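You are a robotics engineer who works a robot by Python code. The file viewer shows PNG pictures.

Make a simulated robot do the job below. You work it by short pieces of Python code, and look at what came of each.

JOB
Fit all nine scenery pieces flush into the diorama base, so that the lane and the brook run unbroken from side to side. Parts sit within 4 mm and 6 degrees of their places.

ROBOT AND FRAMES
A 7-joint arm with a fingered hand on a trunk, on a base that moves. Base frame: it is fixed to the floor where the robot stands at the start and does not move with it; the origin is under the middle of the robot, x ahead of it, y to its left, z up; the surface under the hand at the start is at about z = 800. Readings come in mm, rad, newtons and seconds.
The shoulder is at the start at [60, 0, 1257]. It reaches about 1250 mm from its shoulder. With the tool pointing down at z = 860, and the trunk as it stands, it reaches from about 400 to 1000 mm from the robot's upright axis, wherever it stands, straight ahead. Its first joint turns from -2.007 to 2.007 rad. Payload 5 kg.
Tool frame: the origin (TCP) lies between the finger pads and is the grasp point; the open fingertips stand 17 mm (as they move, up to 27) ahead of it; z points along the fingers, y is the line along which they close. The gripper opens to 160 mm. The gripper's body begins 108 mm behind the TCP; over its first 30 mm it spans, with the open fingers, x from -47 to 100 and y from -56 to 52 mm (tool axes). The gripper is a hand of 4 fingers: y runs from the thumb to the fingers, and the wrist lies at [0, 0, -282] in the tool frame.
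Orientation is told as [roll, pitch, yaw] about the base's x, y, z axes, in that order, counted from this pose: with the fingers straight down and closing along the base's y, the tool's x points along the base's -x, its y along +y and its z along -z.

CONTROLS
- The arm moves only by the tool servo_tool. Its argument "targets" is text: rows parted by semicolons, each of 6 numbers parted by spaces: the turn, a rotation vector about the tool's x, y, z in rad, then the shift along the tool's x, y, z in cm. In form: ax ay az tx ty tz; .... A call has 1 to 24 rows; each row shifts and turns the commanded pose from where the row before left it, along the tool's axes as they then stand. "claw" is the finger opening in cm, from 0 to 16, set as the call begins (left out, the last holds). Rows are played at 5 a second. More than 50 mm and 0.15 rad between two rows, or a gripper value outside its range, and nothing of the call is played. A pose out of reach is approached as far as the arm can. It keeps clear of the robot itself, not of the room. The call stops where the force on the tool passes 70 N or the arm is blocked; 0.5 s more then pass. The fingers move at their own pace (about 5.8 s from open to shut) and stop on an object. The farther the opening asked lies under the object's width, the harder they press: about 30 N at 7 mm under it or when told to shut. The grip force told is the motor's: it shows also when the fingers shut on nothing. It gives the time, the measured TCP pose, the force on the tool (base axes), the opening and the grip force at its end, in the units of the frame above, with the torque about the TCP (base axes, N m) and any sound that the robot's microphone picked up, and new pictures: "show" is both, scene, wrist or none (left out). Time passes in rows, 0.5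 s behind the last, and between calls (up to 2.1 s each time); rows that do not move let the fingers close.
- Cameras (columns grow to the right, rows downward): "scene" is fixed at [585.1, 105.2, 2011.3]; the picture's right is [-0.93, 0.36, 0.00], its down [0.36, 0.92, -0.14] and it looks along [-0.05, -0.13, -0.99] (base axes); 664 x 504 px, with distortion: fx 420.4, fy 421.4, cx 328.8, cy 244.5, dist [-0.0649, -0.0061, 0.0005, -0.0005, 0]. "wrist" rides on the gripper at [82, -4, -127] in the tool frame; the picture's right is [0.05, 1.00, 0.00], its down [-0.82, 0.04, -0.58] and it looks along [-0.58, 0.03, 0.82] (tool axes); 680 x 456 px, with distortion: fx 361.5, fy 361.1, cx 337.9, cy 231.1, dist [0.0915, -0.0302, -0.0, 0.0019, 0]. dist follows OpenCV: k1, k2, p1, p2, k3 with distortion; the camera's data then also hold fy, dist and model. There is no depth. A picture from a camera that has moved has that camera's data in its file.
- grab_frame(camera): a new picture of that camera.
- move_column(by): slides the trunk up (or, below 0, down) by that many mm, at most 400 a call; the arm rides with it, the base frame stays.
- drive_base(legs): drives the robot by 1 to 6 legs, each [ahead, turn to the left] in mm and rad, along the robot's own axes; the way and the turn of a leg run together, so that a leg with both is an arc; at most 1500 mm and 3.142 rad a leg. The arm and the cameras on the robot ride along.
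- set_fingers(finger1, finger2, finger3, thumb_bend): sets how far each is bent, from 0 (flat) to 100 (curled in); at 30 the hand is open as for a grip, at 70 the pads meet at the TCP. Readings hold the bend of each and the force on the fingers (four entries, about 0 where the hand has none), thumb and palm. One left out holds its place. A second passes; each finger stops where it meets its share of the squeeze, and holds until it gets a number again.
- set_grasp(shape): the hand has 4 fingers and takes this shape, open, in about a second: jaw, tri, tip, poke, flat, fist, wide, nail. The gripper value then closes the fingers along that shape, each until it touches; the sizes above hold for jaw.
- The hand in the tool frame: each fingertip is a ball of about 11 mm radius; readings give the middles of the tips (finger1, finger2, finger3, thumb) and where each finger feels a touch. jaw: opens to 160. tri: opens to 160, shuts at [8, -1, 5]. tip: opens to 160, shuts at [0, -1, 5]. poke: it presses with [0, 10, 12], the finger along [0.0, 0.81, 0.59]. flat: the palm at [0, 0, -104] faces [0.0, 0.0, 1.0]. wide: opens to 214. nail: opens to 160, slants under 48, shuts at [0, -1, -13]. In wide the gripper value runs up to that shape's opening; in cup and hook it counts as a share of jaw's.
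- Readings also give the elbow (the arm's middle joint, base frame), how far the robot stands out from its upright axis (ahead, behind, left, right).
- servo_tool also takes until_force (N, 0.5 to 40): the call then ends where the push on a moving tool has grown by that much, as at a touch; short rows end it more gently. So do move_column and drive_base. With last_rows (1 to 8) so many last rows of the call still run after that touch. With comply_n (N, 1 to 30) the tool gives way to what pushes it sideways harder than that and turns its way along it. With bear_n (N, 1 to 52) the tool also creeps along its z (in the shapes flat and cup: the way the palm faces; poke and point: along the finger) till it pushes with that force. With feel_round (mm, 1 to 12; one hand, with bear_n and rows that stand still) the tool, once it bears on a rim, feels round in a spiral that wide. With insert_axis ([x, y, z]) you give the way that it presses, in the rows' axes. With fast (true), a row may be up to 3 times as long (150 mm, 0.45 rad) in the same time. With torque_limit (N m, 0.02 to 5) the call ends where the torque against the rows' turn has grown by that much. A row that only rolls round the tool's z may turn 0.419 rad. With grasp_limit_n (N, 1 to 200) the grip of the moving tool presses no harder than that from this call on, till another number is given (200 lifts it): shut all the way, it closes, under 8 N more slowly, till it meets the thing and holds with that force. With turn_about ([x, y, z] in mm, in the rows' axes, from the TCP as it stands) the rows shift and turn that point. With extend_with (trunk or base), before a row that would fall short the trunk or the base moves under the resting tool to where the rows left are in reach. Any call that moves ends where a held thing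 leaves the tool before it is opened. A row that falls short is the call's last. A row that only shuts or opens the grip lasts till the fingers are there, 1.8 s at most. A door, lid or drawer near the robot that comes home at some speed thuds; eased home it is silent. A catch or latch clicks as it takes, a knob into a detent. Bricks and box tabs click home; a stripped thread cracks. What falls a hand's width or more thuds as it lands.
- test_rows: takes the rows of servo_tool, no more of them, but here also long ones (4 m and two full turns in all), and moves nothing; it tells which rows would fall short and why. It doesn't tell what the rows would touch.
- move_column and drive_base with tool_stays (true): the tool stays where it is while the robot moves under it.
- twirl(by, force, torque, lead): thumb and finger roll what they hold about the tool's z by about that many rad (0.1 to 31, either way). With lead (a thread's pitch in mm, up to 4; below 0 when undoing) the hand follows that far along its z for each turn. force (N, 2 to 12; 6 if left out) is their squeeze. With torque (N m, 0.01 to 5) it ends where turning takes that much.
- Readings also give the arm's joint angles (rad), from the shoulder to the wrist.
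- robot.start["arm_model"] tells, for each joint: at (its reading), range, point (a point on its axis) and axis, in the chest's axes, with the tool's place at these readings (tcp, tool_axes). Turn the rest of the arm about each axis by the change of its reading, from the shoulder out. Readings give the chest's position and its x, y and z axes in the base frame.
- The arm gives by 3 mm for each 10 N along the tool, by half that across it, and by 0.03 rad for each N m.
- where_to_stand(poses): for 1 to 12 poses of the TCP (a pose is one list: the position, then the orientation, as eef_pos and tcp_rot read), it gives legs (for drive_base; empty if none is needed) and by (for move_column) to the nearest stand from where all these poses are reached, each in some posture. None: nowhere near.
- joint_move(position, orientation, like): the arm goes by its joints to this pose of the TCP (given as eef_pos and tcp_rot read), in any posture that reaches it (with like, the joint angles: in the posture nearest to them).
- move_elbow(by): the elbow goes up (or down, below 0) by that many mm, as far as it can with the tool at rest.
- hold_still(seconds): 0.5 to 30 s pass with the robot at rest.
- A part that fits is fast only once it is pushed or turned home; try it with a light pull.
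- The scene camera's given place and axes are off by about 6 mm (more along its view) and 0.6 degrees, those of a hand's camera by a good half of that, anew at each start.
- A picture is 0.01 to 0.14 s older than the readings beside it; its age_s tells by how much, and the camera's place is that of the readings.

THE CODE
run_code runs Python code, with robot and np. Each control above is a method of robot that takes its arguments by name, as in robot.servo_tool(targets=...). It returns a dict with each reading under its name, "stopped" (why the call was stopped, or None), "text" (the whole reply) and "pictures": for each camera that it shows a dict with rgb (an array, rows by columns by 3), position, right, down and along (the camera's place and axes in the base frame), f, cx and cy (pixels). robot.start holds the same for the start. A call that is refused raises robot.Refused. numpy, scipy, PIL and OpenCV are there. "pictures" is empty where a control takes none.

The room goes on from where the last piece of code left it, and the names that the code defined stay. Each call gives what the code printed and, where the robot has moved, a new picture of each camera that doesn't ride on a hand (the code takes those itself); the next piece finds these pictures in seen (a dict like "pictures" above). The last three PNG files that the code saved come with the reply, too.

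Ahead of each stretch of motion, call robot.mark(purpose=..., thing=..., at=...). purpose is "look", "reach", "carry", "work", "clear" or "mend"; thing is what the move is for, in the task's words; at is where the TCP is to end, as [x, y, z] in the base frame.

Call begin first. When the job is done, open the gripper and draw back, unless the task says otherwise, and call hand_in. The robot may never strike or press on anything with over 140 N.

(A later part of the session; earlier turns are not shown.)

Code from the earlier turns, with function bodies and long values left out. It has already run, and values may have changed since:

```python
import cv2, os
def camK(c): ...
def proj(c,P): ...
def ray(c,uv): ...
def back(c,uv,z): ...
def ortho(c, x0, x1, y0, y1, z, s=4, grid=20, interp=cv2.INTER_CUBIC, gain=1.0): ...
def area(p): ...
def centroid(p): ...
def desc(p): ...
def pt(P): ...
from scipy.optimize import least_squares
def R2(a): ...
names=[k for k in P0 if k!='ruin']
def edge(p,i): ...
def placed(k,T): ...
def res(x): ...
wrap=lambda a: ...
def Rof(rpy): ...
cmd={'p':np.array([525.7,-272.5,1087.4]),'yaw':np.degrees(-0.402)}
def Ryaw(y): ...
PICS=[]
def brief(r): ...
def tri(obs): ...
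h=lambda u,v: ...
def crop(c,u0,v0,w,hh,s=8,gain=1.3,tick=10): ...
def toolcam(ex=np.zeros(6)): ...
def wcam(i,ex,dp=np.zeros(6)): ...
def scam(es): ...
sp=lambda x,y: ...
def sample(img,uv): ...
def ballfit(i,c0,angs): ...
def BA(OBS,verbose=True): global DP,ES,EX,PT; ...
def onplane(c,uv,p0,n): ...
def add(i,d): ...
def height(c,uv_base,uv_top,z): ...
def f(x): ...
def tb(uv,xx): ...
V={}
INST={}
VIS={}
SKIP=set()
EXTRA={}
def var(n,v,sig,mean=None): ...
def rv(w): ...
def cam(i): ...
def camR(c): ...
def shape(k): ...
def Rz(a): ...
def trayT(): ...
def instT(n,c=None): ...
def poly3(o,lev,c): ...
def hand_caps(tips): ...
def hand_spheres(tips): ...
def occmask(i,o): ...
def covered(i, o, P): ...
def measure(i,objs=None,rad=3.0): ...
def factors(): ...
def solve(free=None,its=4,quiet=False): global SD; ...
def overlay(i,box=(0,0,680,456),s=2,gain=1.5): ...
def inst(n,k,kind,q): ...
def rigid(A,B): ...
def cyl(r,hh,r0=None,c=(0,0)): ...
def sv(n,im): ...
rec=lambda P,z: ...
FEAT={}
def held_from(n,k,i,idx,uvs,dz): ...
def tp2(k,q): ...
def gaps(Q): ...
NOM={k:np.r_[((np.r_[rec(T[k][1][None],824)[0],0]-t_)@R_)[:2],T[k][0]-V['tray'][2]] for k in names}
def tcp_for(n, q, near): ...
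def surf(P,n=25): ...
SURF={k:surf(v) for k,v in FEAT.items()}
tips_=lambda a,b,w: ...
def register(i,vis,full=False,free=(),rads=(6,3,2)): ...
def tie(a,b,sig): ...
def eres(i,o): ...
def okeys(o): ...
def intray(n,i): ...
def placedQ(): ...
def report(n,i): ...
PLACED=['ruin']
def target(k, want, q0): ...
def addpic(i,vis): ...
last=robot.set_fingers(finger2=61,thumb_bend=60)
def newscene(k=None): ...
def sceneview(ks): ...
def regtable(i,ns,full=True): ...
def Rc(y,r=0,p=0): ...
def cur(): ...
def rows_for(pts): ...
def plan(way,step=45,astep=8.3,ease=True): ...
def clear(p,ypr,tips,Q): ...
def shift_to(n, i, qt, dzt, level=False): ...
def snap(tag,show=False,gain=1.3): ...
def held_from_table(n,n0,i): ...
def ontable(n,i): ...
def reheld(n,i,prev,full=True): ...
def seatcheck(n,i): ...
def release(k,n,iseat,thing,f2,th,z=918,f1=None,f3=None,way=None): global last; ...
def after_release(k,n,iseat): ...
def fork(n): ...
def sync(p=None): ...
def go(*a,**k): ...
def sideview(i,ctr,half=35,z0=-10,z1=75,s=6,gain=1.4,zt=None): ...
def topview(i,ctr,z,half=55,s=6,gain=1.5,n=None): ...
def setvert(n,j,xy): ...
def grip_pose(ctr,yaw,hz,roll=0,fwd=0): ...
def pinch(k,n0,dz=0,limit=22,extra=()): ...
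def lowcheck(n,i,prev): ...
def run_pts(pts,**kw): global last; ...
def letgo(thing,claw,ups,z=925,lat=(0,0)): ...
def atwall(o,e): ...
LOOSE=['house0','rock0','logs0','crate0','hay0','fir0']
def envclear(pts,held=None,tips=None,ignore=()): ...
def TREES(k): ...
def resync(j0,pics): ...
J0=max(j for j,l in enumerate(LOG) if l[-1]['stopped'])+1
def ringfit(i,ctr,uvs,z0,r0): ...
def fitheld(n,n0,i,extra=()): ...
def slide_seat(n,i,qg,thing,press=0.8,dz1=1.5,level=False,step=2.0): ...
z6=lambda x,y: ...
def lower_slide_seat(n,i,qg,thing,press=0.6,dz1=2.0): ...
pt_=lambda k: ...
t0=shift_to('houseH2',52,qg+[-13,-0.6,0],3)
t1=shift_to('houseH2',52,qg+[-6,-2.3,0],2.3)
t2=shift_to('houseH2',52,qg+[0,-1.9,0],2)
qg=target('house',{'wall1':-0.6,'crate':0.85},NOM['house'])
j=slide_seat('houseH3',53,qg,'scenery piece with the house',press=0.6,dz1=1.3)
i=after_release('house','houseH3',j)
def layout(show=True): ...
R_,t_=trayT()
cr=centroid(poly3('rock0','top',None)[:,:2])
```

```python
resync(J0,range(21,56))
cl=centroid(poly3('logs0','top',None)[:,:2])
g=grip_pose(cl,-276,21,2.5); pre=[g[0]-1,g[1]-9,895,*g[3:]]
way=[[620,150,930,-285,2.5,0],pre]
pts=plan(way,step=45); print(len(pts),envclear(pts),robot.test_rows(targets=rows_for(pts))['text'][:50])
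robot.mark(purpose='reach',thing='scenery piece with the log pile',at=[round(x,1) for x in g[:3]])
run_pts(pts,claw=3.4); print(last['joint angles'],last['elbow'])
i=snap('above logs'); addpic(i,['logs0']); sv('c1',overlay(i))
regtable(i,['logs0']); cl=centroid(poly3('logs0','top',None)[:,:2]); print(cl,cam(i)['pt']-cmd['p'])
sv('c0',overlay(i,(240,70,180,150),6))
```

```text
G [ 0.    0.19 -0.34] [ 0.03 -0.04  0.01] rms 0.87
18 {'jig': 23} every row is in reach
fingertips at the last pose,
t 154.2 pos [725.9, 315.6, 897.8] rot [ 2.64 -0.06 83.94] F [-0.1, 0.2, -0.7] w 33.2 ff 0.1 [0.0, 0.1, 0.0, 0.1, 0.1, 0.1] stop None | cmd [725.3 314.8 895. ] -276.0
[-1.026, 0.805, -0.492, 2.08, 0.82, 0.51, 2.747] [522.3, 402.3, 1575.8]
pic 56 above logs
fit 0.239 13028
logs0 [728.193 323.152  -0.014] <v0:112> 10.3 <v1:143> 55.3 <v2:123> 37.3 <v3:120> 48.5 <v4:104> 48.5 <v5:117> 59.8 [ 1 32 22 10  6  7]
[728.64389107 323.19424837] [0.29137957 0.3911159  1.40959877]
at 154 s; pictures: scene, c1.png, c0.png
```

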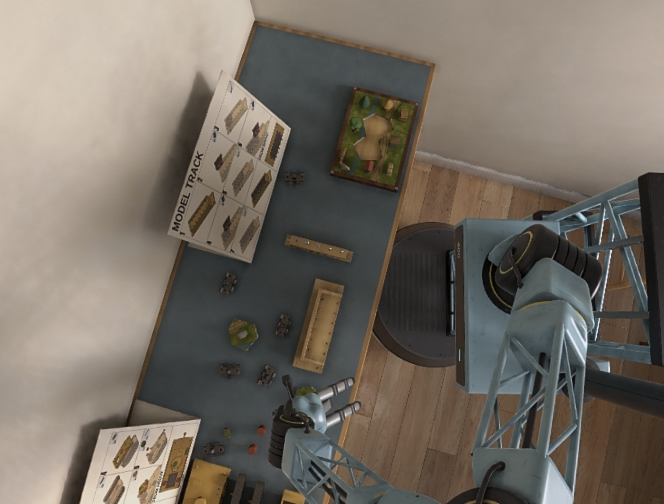

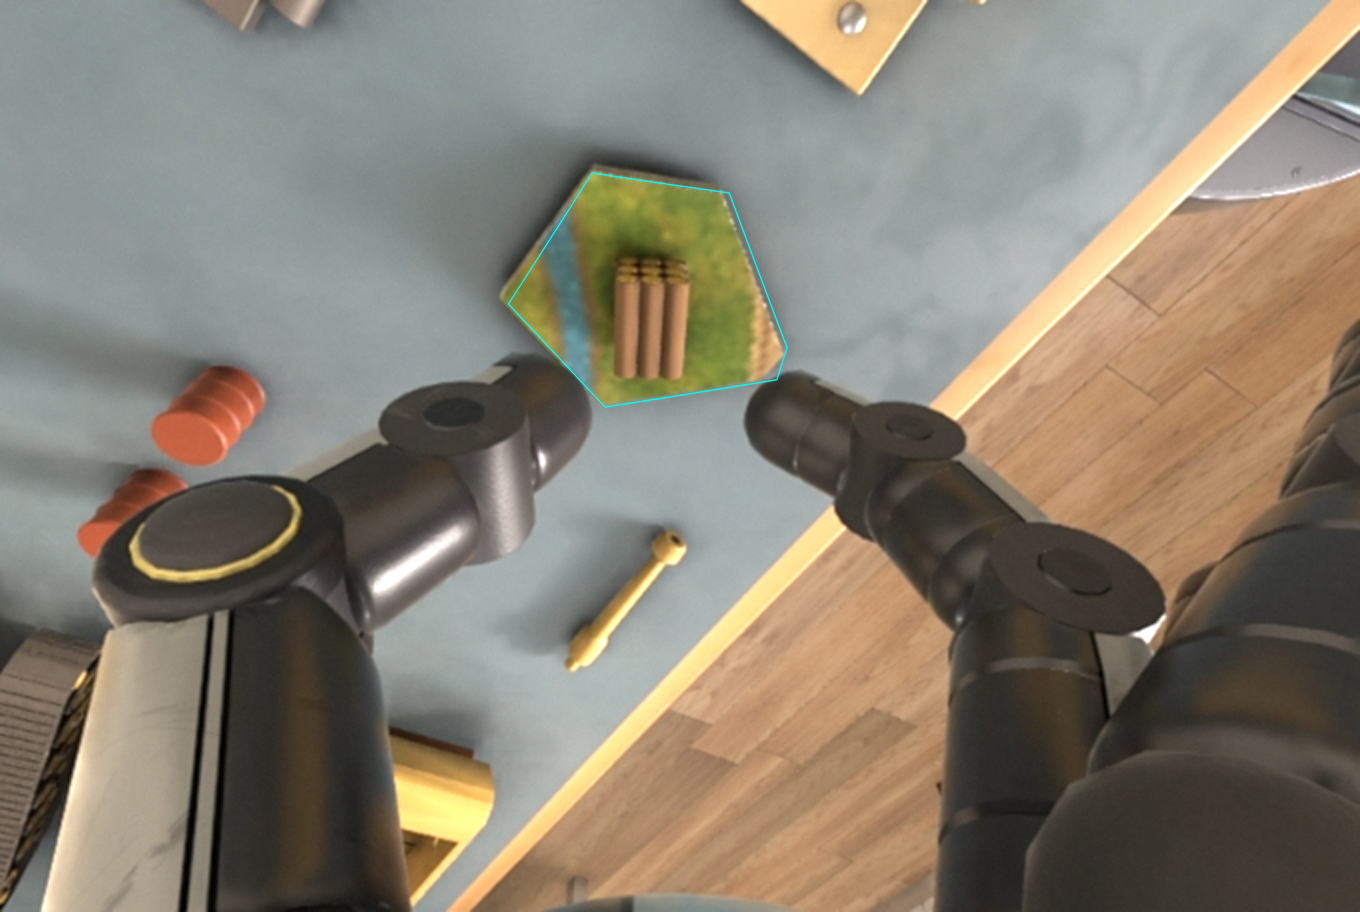

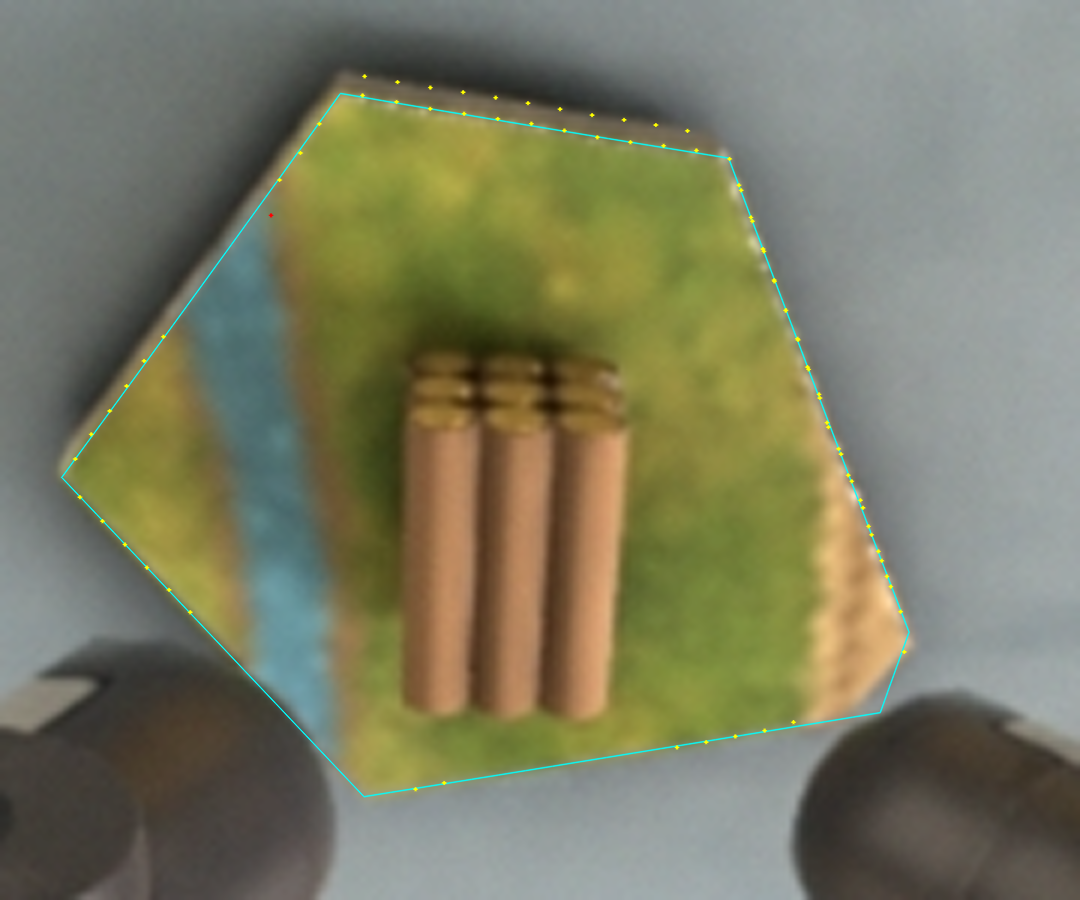

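```python
z6=lambda x,y:(240+(x+.5)/6-.5,70+(y+.5)/6-.5)
P=back(cam(56),[z6(835,718),z6(915,645)],V['z'][0]); setvert('logs0',0,P[0,:2]); setvert('logs0',1,P[1,:2])
P=back(cam(56),[z6(405,425),z6(628,428),z6(607,706),z6(403,702)],V['z'][0]+17.5); print(P.round(1),P.mean(0)); la=np.arctan2(*(P[3]+P[2]-P[0]-P[1])[1::-1]); print(np.degrees(la))
FEAT['logs']=np.array([[a,b,z] for a in(-16.5,16.5) for b in(-10.5,10.5) for z in(0,20)],float)@Rz(la-V[('pose','logs0')][2]).T; SURF['logs']=surf(FEAT['logs'])
def vertobs(i,n,j,uv,sig=0.6): EXTRA[('v',i,n,j)]=(['ex','in',('dp',i)]+okeys(n),lambda:(proj(cam(i),poly3(n,'top',cam(i))[[j]])[0]-uv)/sig,2)
vertobs(56,'logs0',0,z6(835,718)); vertobs(56,'logs0',1,z6(914,645))
measure(56,rad=2); VIS[42].append('logs0'); measure(42,['logs0'],rad=3); solve(its=3); measure(56,rad=2); solve(its=2)
print(desc(shape('logs'))); cl=centroid(poly3('logs0','top',None)[:,:2]); print(cl,cam(56)['pt']-cmd['p'])
from scipy.optimize import minimize
def kgaps(k,q):
    Q=placedQ(); Q[k]=q; return {(b if a==k else a):g for (a,b),g in gaps(Q).items() if k in(a,b)}
def best(k):
    f=lambda x:np.log(np.exp(-np.concatenate(list(kgaps(k,NOM[k]+x*[1,1,.02]).values()))/0.35).sum())
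    q=NOM[k]+minimize(f,np.zeros(3)).x*[1,1,.02]; print(k,'best',q[:2].round(2),np.degrees(q[2]).round(2),{n:g.round(2).tolist() for n,g in kgaps(k,q).items()}); return q
layout(); best('logs'); best('rock')
Qn=dict(NOM); Qn['ruin']=np.zeros(3); print({k:v.round(1).tolist() for k,v in gaps(Qn).items()})
sv('c0',np.hstack([overlay(56,(240,70,180,150),6),overlay(42,(0,90,80,150),6)]))
```

```text
[[737.7 308.1 828. ]
 [716.6 309.9 828. ]
 [720.  339.6 828. ]
 [741.  337.4 828. ]] [728.82631301 323.75836697 827.9975013 ]
83.44966323197472
fit 0.239 13081
fit 0.239 13080
<v0:141> 12.1 <v1:115> 57.1 <v2:123> 37.1 <v3:120> 48.7 <v4:103> 48.6 <v5:117> 54.6
[728.47424265 323.65462942] [0.06400799 0.84333155 1.47483109]
gap [0.71 0.18] rms 0.2
tree [ 23.9 134.7] 129.2 (array([-0.2, -0. ]), np.float64(-0.0))
house [146.  121.6] -169.4 (array([ 0.8, -1.4]), np.float64(-0.3))
well [93.3 27.4] -34.1 (array([ 0.2, -0.4]), np.float64(-0.3))
gate [153.1  41. ] 136.3 (array([ 0.3, -0.5]), np.float64(0.2))
hay [100.6 232.3] 5.5 (array([-0.7,  0.7]), np.float64(0.1))
rock [ 88.  165.4] 85.0 
fir [ 33.3 220.5] 58.4 (array([-0.2,  0.3]), np.float64(0.0))
crate [154.7 210.8] 125.0 (array([0.7, 0.4]), np.float64(-0.0))
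logs [80.6 90.3] -173.9 
logs best [80.58 90.7 ] -174.12 {'ruin': [0.82, 0.48], 'well': [1.79, 1.66], 'gate': [2.36, 1.02], 'house': [0.55, 0.59], 'tree': [0.89, 0.88]}
rock best [ 88.53 164.84] -275.09 {'house': [1.38, 1.59], 'crate': [1.47, 1.22], 'hay': [1.75, 1.86], 'fir': [1.99, 1.75], 'tree': [1.3, 1.15]}
{('ruin', 'well'): [0.6, 0.4], ('well', 'gate'): [0.6, 0.6], ('gate', 'house'): [0.9, 0.8], ('house', 'crate'): [0.6, 0.9], ('crate', 'hay'): [0.8, 0.7], ('hay', 'fir'): [0.7, 0.8], ('fir', 'tree'): [0.6, 0.5], ('tree', 'ruin'): [0.2, 0.5], ('logs', 'ruin'): [0.5, 0.4], ('logs', 'well'): [1.0, 0.8], ('logs', 'gate'): [1.6, 0.3], ('logs', 'house'): [0.7, 0.6], ('logs', 'rock'): [0.7, 0.7], ('logs', 'tree'): [0.9, 1.1], ('rock', 'house'): [0.8, 0.8], ('rock', 'crate'): [0.7, 0.5], ('rock', 'hay'): [0.7, 0.9], ('rock', 'fir'): [0.7, 0.6], ('rock', 'tree'): [0.8, 0.7], ('well', 'wall0'): [0.3, 0.3], ('gate', 'wall0'): [0.4, 0.3], ('gate', 'wall1'): [0.1, 0.1], ('house', 'wall1'): [0.2, 0.1], ('crate', 'wall1'): [0.2, 0.2], ('crate', 'wall2'): [-0.0, 0.3], ('hay', 'wall2'): [0.3, 0.3], ('fir', 'wall2'): [0.1, -0.1], ('fir', 'wall3'): [0.2, 0.3], ('tree', 'wall3'): [0.4, 0.3]}
at 154 s; pictures: c0.png
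```

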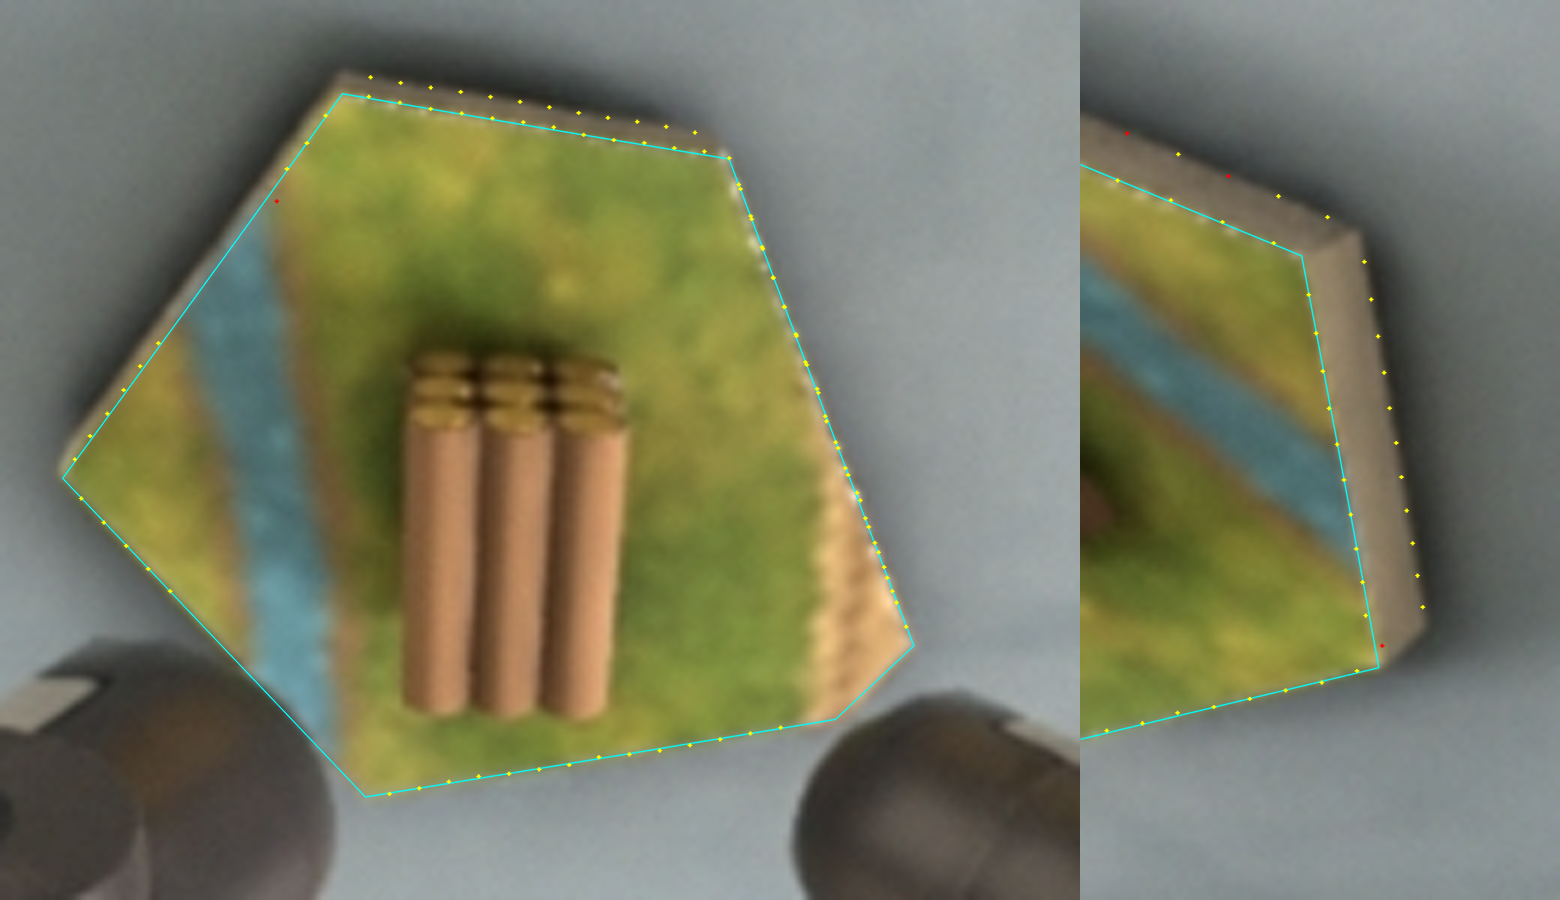

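```python
g=np.array(grip_pose(cl,-276.5,22.3,3.0)); g[:3]-=[0,0.6,1.2]
go([[g[0],g[1],865,*g[3:]],g],step=20,ease='soft')
i=snap('at logs'); regtable(i,['logs0']); print(cam(i)['pt'],cam(i)['pt'][2]-V['z'][0],g); sv('c0',overlay(i,(200,70,260,210),5))
```

```text
t 156.4 pos [727.8, 324.2, 832.4] rot [ 2.58  0.   83.31] F [0.8, -0.1, -0.2] w 33.2 ff 0.0 [0.0, 0.0, 0.0, 0.0, 0.0, 0.0] stop None | cmd [727.8 323.1 831.2] -276.5
pic 57 at logs
fit 0.239 13143
logs0 [728.097 323.589  -0.013] <v0:141> 12.1 <v1:115> 57.0 <v2:123> 37.1 <v3:120> 48.8 <v4:102> 48.7 <v5:118> 53.8 [ 0 12 28 12  3  8]
[727.40687869 323.86936294 832.08925236] 21.59785142127089 [ 727.84002564  323.12688932  831.19680096 -276.5           3.            0.        ]
at 156 s; pictures: scene, c0.png
```

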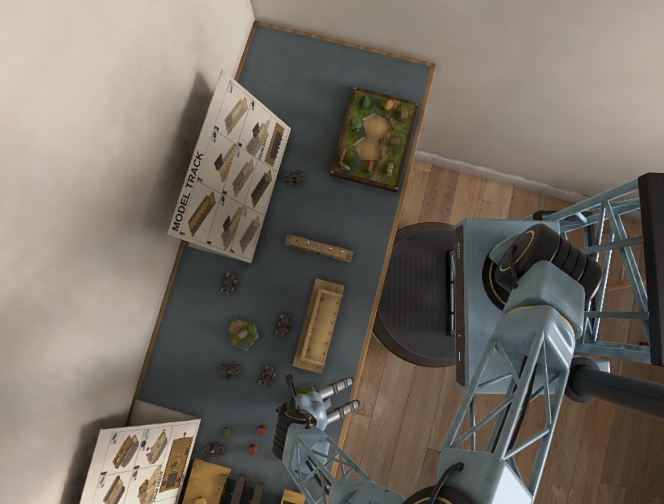

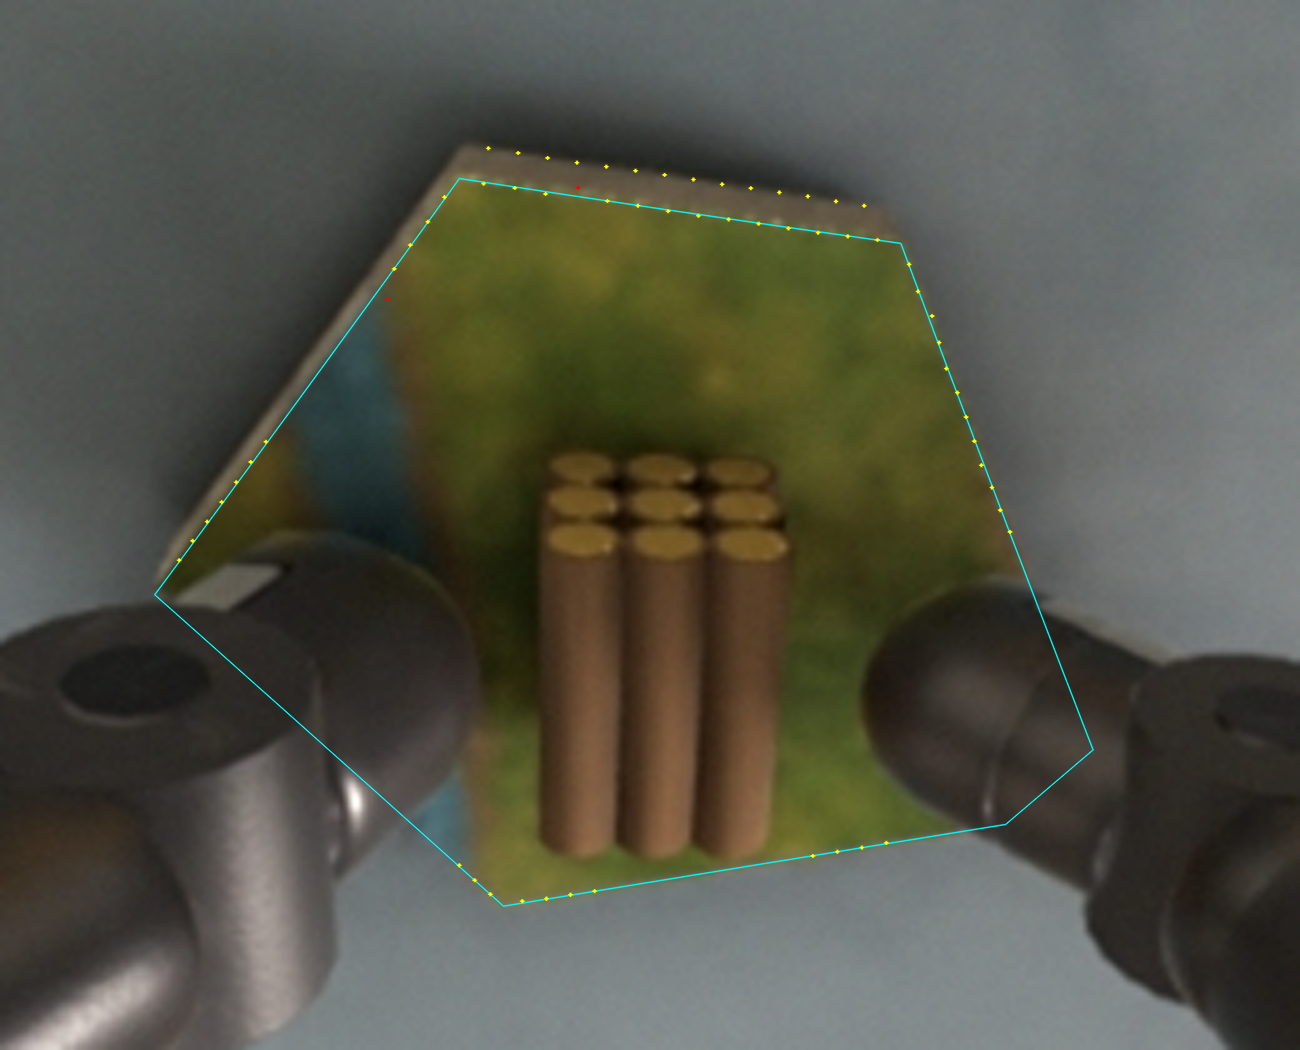

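```python
def pinch_flat(k,n0,dz=0,limit=22):
    global last
    go([cur()+[0,0,dz,0,0,0]],claw=0,grasp_limit_n=limit,still=2); print(last.get('touch')); assert last['finger_force']>15
    last=robot.set_fingers(finger1=0,finger3=0); brief(last); print(last['bend'],last.get('touch'),last.get('mean force'))
    i=snap(k+' gripped'); fitheld(k+'H',n0,i); return i
i=pinch_flat('logs','logs0',0.5)
sv('c0',np.hstack([crop(PICS[j],225,90,200,170,4,1.7,tick=1000) for j in (57,58)]))
```

```text
t 158.3 pos [727.8, 324.3, 832.4] rot [ 2.58  0.   83.31] F [0.0, 0.1, -0.2] w 17.3 ff 21.9 [0.0, 20.1, 0.1, 0.0, 20.1, 0.0] stop None | cmd [727.8 323.1 831.7] -276.5
[None, [-0.3, 10.9, 5.4], None, [-0.1, -10.5, 3.9]]
t 159.3 pos [727.9, 324.3, 832.5] rot [ 2.58  0.   83.31] F [-0.1, -0.1, -0.2] w 134.2 ff 20.2 [0.1, 20.2, 0.0, 0.0, 20.1, 0.1] stop None | cmd [727.8 323.1 831.7] -276.5
[1.0, 67.0, 6.0, 66.0] [None, [-0.3, 11.0, 4.9], None, [0.3, -10.5, 3.5]] [0.06, -0.26, 0.04]
pic 58 logs gripped
dp [-0.37 -0.47 -0.04] [0.01 0.   0.  ] {'logsH': (60, 0.19)}
[ -0.174  -1.579 -21.918  -1.467  -0.045   0.   ] [ -0.278  -0.543 -20.746  -1.464  -0.044   0.003] [0.295 0.155 0.723 0.007 0.019 0.009]
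corner heights [1.17 1.2  1.33 1.32 1.19 1.1 ]
fit 0.239 13215
[ -0.287  -0.53  -20.781  -1.464  -0.042   0.003] [1.19 1.24 1.32 1.22 1.01 0.99]
at 159 s; pictures: scene, c0.png
```

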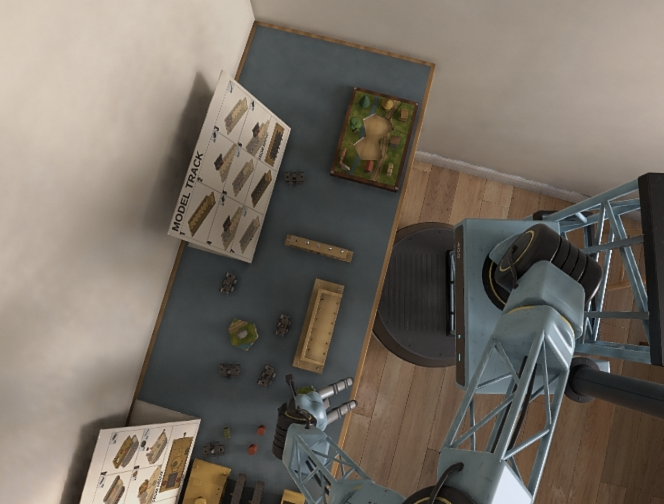

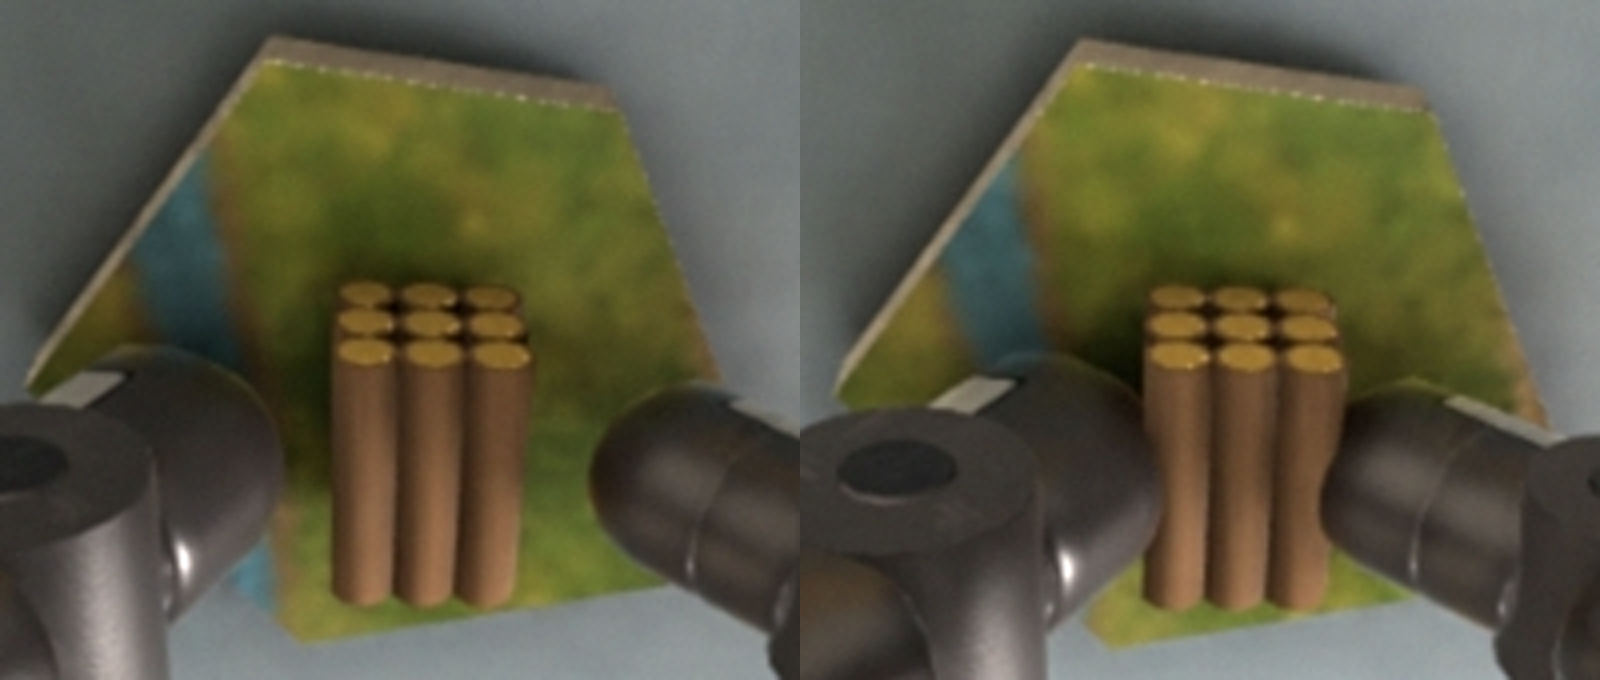

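```python
def texlink(n0,i0,n1,i1,feat=(),sig=0.25):
    c0,c1=cam(i0),cam(i1); k=INST[n0][0]; sh=shape(k).astype(np.float32)
    G=np.array([[x,y,0] for x in np.arange(-50,51,6.) for y in np.arange(-50,51,6.) if cv2.pointPolygonTest(sh,(x,y),True)>5])
    Ra,ta=instT(n0,c0); Rb,tb_=instT(n1,c1)
    ua=proj(c0,G@Ra.T+ta); ub_=proj(c1,G@Rb.T+tb_); K=np.ones((13,13),np.uint8)
    ma=cv2.dilate(occmask(i0,n0),K); mb=cv2.dilate(occmask(i1,n1),K)
    ok=(ma[ua[:,1].astype(int),ua[:,0].astype(int)]==0)&(mb[ub_[:,1].astype(int),ub_[:,0].astype(int)]==0)
    ua=ua[ok]; hz=np.zeros(len(ua))
    for uv,z in feat: ua=np.vstack([ua,uv]); hz=np.r_[hz,z]
    def pred():
        c0,c1=cam(i0),cam(i1); Ra,ta=instT(n0,c0); Rb,tb_=instT(n1,c1); d=ray(c0,ua)@Ra; o=(c0['position']-ta)@Ra
        return proj(c1,(o+d*((hz-o[2])/d[:,2])[:,None])@Rb.T+tb_)
    def hp(im):
        g=np.log(im[...,:2].astype(np.float32).sum(-1)+8); return np.clip(128+500*(cv2.GaussianBlur(g,(0,0),0.9)-cv2.GaussianBlur(g,(0,0),3.5)),0,255).astype(np.uint8)
    ob,st,_=cv2.calcOpticalFlowPyrLK(hp(c0['rgb']),hp(c1['rgb']),ua.astype(np.float32),pred().astype(np.float32),winSize=(15,15),maxLevel=0,flags=cv2.OPTFLOW_USE_INITIAL_FLOW,criteria=(3,50,1e-3))
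    EXTRA[('tex',n0,n1)]=(['ex',('dp',i0),('dp',i1),('pose',n0),('pose',n1),'z'],lambda:((pred()-ob)*st).ravel()/sig,1.2)
    solve([('pose',n1)],its=6,quiet=True); print('texture',int(st.sum()),'med',np.median(np.abs(pred()-ob)).round(2),V[('pose',n1)].round(3),SD[('pose',n1)].round(3))
z4=lambda x,y:(225+(x+.5)/4-.5,90+(y+.5)/4-.5)
texlink('logs0',57,'logsH',58,[(z4(x,y),z) for x,y,z in ((398,308,7),(460,311,7),(398,340,14),(466,342,14),(395,595,17),(456,597,17))])
solve(its=2); print((poly3('logsH','top',cam(58))[:,2]-V['z'][0]).round(2))
LOOSE.remove('logs0')
qg=best('logs')
tg=np.array(shift_to('logsH',58,qg,24,level=True)); tg[3]=-306+wrap(tg[3]+306); tg[:3]+=cam(58)['pt']-cmd['p']; print(np.round(tg,1))
way=[[*cmd['p'][:2],920,cmd['yaw'],3,0],[tg[0],tg[1],935,*tg[3:]],tg]
pts=plan(way,step=45,ease='soft'); e=envclear(pts,'logsH'); print(len(pts),e,robot.test_rows(targets=rows_for(pts[:24]))['text'][:40])
```

```text
texture 21 med 0.12 [ -0.128  -0.44  -20.955  -1.466  -0.054  -0.002] [0.102 0.065 0.209 0.003 0.005 0.004]
fit 0.241 13257
[0.74 0.66 0.72 0.99 1.32 1.18]
logs best [80.61 90.56] -174.22 {'ruin': [0.7, 1.06], 'well': [1.95, 1.4], 'gate': [2.32, 0.98], 'house': [0.89, 0.69], 'tree': [1.11, 0.83]}
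[ 305.2 -276.9  868.9 -306.3    3.4    0.2]
25 {'jig': 19, 'tray': 12, 'wellP+': 17, 'treeP+': 18, 'houseP': 21} every row is in reach
fingertips at the
at 159 s; pictures: scene
```

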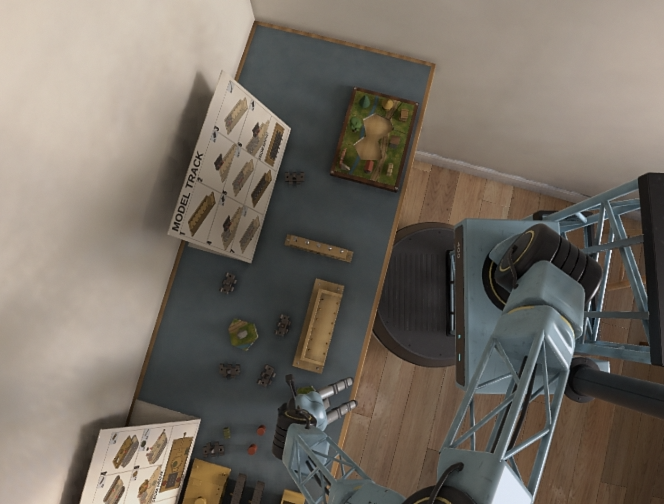

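```python
tg[2]-=4; way=[[*cmd['p'][:2],925,cmd['yaw'],3,0],[tg[0],tg[1],935,*tg[3:]],tg]
pts=plan(way,step=48,ease='soft'); print(len(pts))
robot.mark(purpose='carry',thing='scenery piece with the log pile',at=[round(tg[0],1),round(tg[1],1),round(tg[2]-20,1)])
run_pts(pts); print(last['bend'],last['joint angles'])
i=snap('logs over hole'); reheld('logsH2',i,'logsH'); sv('c0',overlay(i))
```

```text
24
t 164.4 pos [304.1, -277.0, 865.9] rot [ 3.55  0.46 53.8 ] F [-0.1, -0.3, -0.9] w 135.2 ff 20.6 [0.1, 20.2, 0.0, 0.0, 20.0, 0.1] stop None | cmd [ 305.2 -276.9  864.9] -306.33
[0.0, 67.0, 6.0, 66.0] [0.531, 0.813, -0.44, 2.215, 0.93, 0.346, 1.613]
pic 59 logs over hole
fit 0.241 13529
fit 0.241 13530
dp [ 0.15  0.54 -0.59] [ 0.   -0.01 -0.01] {'logsH2': (58, 0.14), 'rout': (81, 0.15), 'ruin': (11, 0.16), 'wellP+': (10, 0.14), 'gateP+': (13, 0.26), 'treeP+': (40, 0.2), 'houseP': (54, 0.37)}
slip [-0.173  0.139  0.038  0.003  0.001 -0.003]
logs at [82.   90.99] -173.69 dz 20.47 tilt [-0.61 -0.15] {'ruin': [1.74, 2.57], 'well': [1.83, 1.82], 'gate': [1.52, 0.28], 'house': [-0.7, -0.63], 'tree': [1.71, 1.9]}
at 164 s; pictures: scene, c0.png
```

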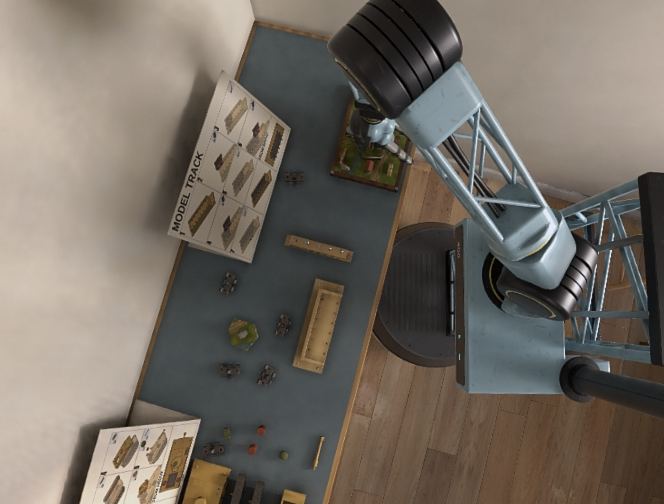

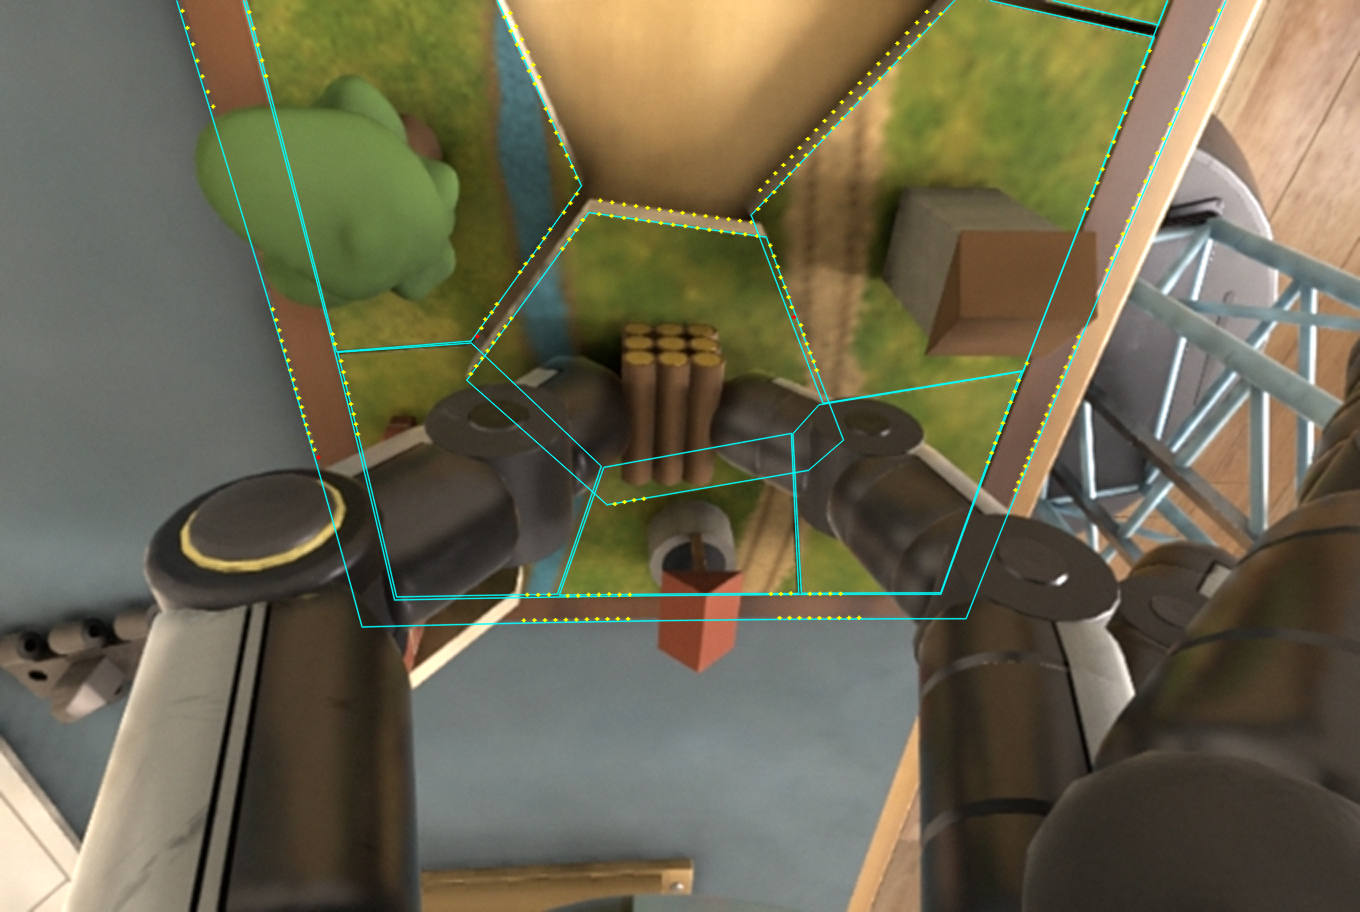

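```python
import inspect
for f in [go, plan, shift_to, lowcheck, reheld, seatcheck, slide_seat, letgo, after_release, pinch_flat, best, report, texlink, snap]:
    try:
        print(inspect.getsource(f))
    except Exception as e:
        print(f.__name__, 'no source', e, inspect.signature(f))
print(cur())
print(best('logs'))
print(shift_to('logsH2',59,best('logs'),10.5,level=True))
```

```text
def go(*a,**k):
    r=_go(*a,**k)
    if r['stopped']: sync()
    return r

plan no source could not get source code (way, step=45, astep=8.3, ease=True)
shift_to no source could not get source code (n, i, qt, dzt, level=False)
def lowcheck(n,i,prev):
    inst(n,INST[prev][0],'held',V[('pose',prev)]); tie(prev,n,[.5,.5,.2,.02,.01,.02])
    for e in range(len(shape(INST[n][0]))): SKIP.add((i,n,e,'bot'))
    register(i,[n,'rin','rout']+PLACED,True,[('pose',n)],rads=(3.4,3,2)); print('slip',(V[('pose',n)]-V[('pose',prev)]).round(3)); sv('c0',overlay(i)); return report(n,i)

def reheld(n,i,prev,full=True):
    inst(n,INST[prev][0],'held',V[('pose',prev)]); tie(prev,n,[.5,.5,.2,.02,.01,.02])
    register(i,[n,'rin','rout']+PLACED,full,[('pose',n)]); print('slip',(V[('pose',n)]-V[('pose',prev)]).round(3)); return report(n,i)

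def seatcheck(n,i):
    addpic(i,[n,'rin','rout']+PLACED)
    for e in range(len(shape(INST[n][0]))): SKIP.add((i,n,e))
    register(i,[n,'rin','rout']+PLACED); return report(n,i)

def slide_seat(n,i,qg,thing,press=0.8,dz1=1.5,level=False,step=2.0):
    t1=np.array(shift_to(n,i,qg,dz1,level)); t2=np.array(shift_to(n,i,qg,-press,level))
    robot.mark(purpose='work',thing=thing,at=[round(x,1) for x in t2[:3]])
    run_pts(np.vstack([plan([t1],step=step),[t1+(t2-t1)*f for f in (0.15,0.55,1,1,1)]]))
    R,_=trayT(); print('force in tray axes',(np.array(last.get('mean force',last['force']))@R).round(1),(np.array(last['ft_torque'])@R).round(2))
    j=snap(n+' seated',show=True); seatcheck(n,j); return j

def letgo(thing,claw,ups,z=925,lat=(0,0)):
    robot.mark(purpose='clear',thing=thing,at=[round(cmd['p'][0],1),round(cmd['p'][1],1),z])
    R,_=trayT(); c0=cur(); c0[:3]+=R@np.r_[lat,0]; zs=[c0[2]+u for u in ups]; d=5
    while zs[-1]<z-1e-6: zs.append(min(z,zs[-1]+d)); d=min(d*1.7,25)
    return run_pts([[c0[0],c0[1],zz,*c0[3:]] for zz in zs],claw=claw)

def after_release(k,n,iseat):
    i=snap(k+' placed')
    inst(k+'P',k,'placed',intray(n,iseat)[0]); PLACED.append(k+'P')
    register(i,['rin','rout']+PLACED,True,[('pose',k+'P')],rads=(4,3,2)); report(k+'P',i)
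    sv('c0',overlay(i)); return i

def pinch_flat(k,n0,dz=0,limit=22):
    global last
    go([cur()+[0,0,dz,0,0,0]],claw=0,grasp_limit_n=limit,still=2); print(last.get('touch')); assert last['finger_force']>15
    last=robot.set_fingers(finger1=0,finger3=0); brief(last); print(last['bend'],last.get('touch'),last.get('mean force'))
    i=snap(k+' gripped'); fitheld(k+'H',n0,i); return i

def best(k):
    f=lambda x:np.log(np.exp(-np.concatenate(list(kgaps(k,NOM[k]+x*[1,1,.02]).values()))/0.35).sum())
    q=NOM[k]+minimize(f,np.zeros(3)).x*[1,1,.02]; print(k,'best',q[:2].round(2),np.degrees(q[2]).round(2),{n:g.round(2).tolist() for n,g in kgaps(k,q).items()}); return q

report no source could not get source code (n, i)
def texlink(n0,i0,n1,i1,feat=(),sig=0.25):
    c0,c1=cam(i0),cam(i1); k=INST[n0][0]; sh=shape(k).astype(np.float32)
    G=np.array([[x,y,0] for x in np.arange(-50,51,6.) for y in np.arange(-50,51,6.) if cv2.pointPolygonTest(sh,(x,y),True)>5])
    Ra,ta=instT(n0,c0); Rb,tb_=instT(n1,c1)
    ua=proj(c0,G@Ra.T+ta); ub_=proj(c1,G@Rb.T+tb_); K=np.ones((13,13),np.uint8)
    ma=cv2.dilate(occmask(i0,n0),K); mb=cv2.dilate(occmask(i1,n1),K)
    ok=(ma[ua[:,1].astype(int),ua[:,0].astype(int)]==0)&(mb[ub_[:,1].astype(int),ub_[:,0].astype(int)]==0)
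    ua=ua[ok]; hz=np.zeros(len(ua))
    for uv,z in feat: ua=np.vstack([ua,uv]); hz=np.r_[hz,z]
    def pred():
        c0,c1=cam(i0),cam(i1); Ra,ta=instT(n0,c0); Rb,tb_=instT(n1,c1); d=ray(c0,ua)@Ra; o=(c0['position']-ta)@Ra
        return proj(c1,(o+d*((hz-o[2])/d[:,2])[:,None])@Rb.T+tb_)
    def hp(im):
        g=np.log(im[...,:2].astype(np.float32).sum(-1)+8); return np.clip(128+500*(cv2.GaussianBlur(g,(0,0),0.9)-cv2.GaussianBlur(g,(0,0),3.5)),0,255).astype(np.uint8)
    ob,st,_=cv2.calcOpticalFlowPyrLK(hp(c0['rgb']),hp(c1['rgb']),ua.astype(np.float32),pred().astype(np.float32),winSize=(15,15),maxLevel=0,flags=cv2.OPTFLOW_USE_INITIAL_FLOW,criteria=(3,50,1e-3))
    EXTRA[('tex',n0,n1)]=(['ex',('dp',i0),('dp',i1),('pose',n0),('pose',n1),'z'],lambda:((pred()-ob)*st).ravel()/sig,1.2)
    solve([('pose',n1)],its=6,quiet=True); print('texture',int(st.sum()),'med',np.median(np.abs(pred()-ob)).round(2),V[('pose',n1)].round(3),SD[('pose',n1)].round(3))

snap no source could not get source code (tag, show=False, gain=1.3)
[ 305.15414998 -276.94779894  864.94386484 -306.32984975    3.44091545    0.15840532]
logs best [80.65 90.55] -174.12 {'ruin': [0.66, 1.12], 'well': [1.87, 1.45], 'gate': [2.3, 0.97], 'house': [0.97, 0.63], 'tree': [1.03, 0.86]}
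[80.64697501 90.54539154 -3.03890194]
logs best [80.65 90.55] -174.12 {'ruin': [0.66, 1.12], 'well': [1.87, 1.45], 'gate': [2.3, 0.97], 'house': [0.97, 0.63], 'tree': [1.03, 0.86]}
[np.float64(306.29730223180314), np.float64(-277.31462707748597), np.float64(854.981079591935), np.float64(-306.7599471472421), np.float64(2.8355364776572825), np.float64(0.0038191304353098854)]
at 164 s; pictures: none, as the robot has not moved
```

```python
qL=best('logs')
t=shift_to('logsH2',59,qL,10.5,level=True)
robot.mark(purpose='carry',thing='scenery piece with the log pile',at=[round(float(t[0]),1),round(float(t[1]),1),round(float(t[2])-10.5,1)])
go([t],step=4,until_force=4)
i=snap('logs low',show=True)
lowcheck('logsH3',i,'logsH2')
print(kgaps('logs',intray('logsH3',i)[0]))
```

```text
logs best [80.65 90.55] -174.12 {'ruin': [0.66, 1.12], 'well': [1.87, 1.45], 'gate': [2.3, 0.97], 'house': [0.97, 0.63], 'tree': [1.03, 0.86]}
t 165.7 pos [304.4, -277.3, 854.2] rot [ 2.75  0.29 53.29] F [-0.6, -0.7, -0.9] w 135.2 ff 20.1 [0.0, 20.1, 0.1, 0.0, 20.1, 0.0] stop None | cmd [ 306.3 -277.3  855. ] -306.76
pic 60 logs low
fit 0.242 13780
fit 0.242 13774
dp [1.51 1.03 1.31] [ 0.04 -0.03  0.02] {'logsH3': (40, 0.15), 'rout': (75, 0.5), 'ruin': (10, 0.32), 'wellP+': (11, 0.45), 'gateP+': (14, 0.28), 'treeP+': (34, 0.13), 'houseP': (54, 0.38)}
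slip [-0.062  0.037  0.014 -0.002  0.     0.007]
logs at [80.53 89.74] -174.3 dz 10.78 tilt [ 0.18 -0.4 ] {'ruin': [0.15, 0.46], 'well': [1.2, 0.59], 'gate': [1.87, 0.49], 'house': [1.65, 0.91], 'tree': [1.45, 1.14]}
{'ruin': array([0.14786345, 0.45956183]), 'well': array([1.19566247, 0.58680853]), 'gate': array([1.87154002, 0.4890215 ]), 'house': array([1.6462078, 0.9110179]), 'tree': array([1.44843439, 1.13683243])}
at 166 s; pictures: scene, w60.png, c0.png
```

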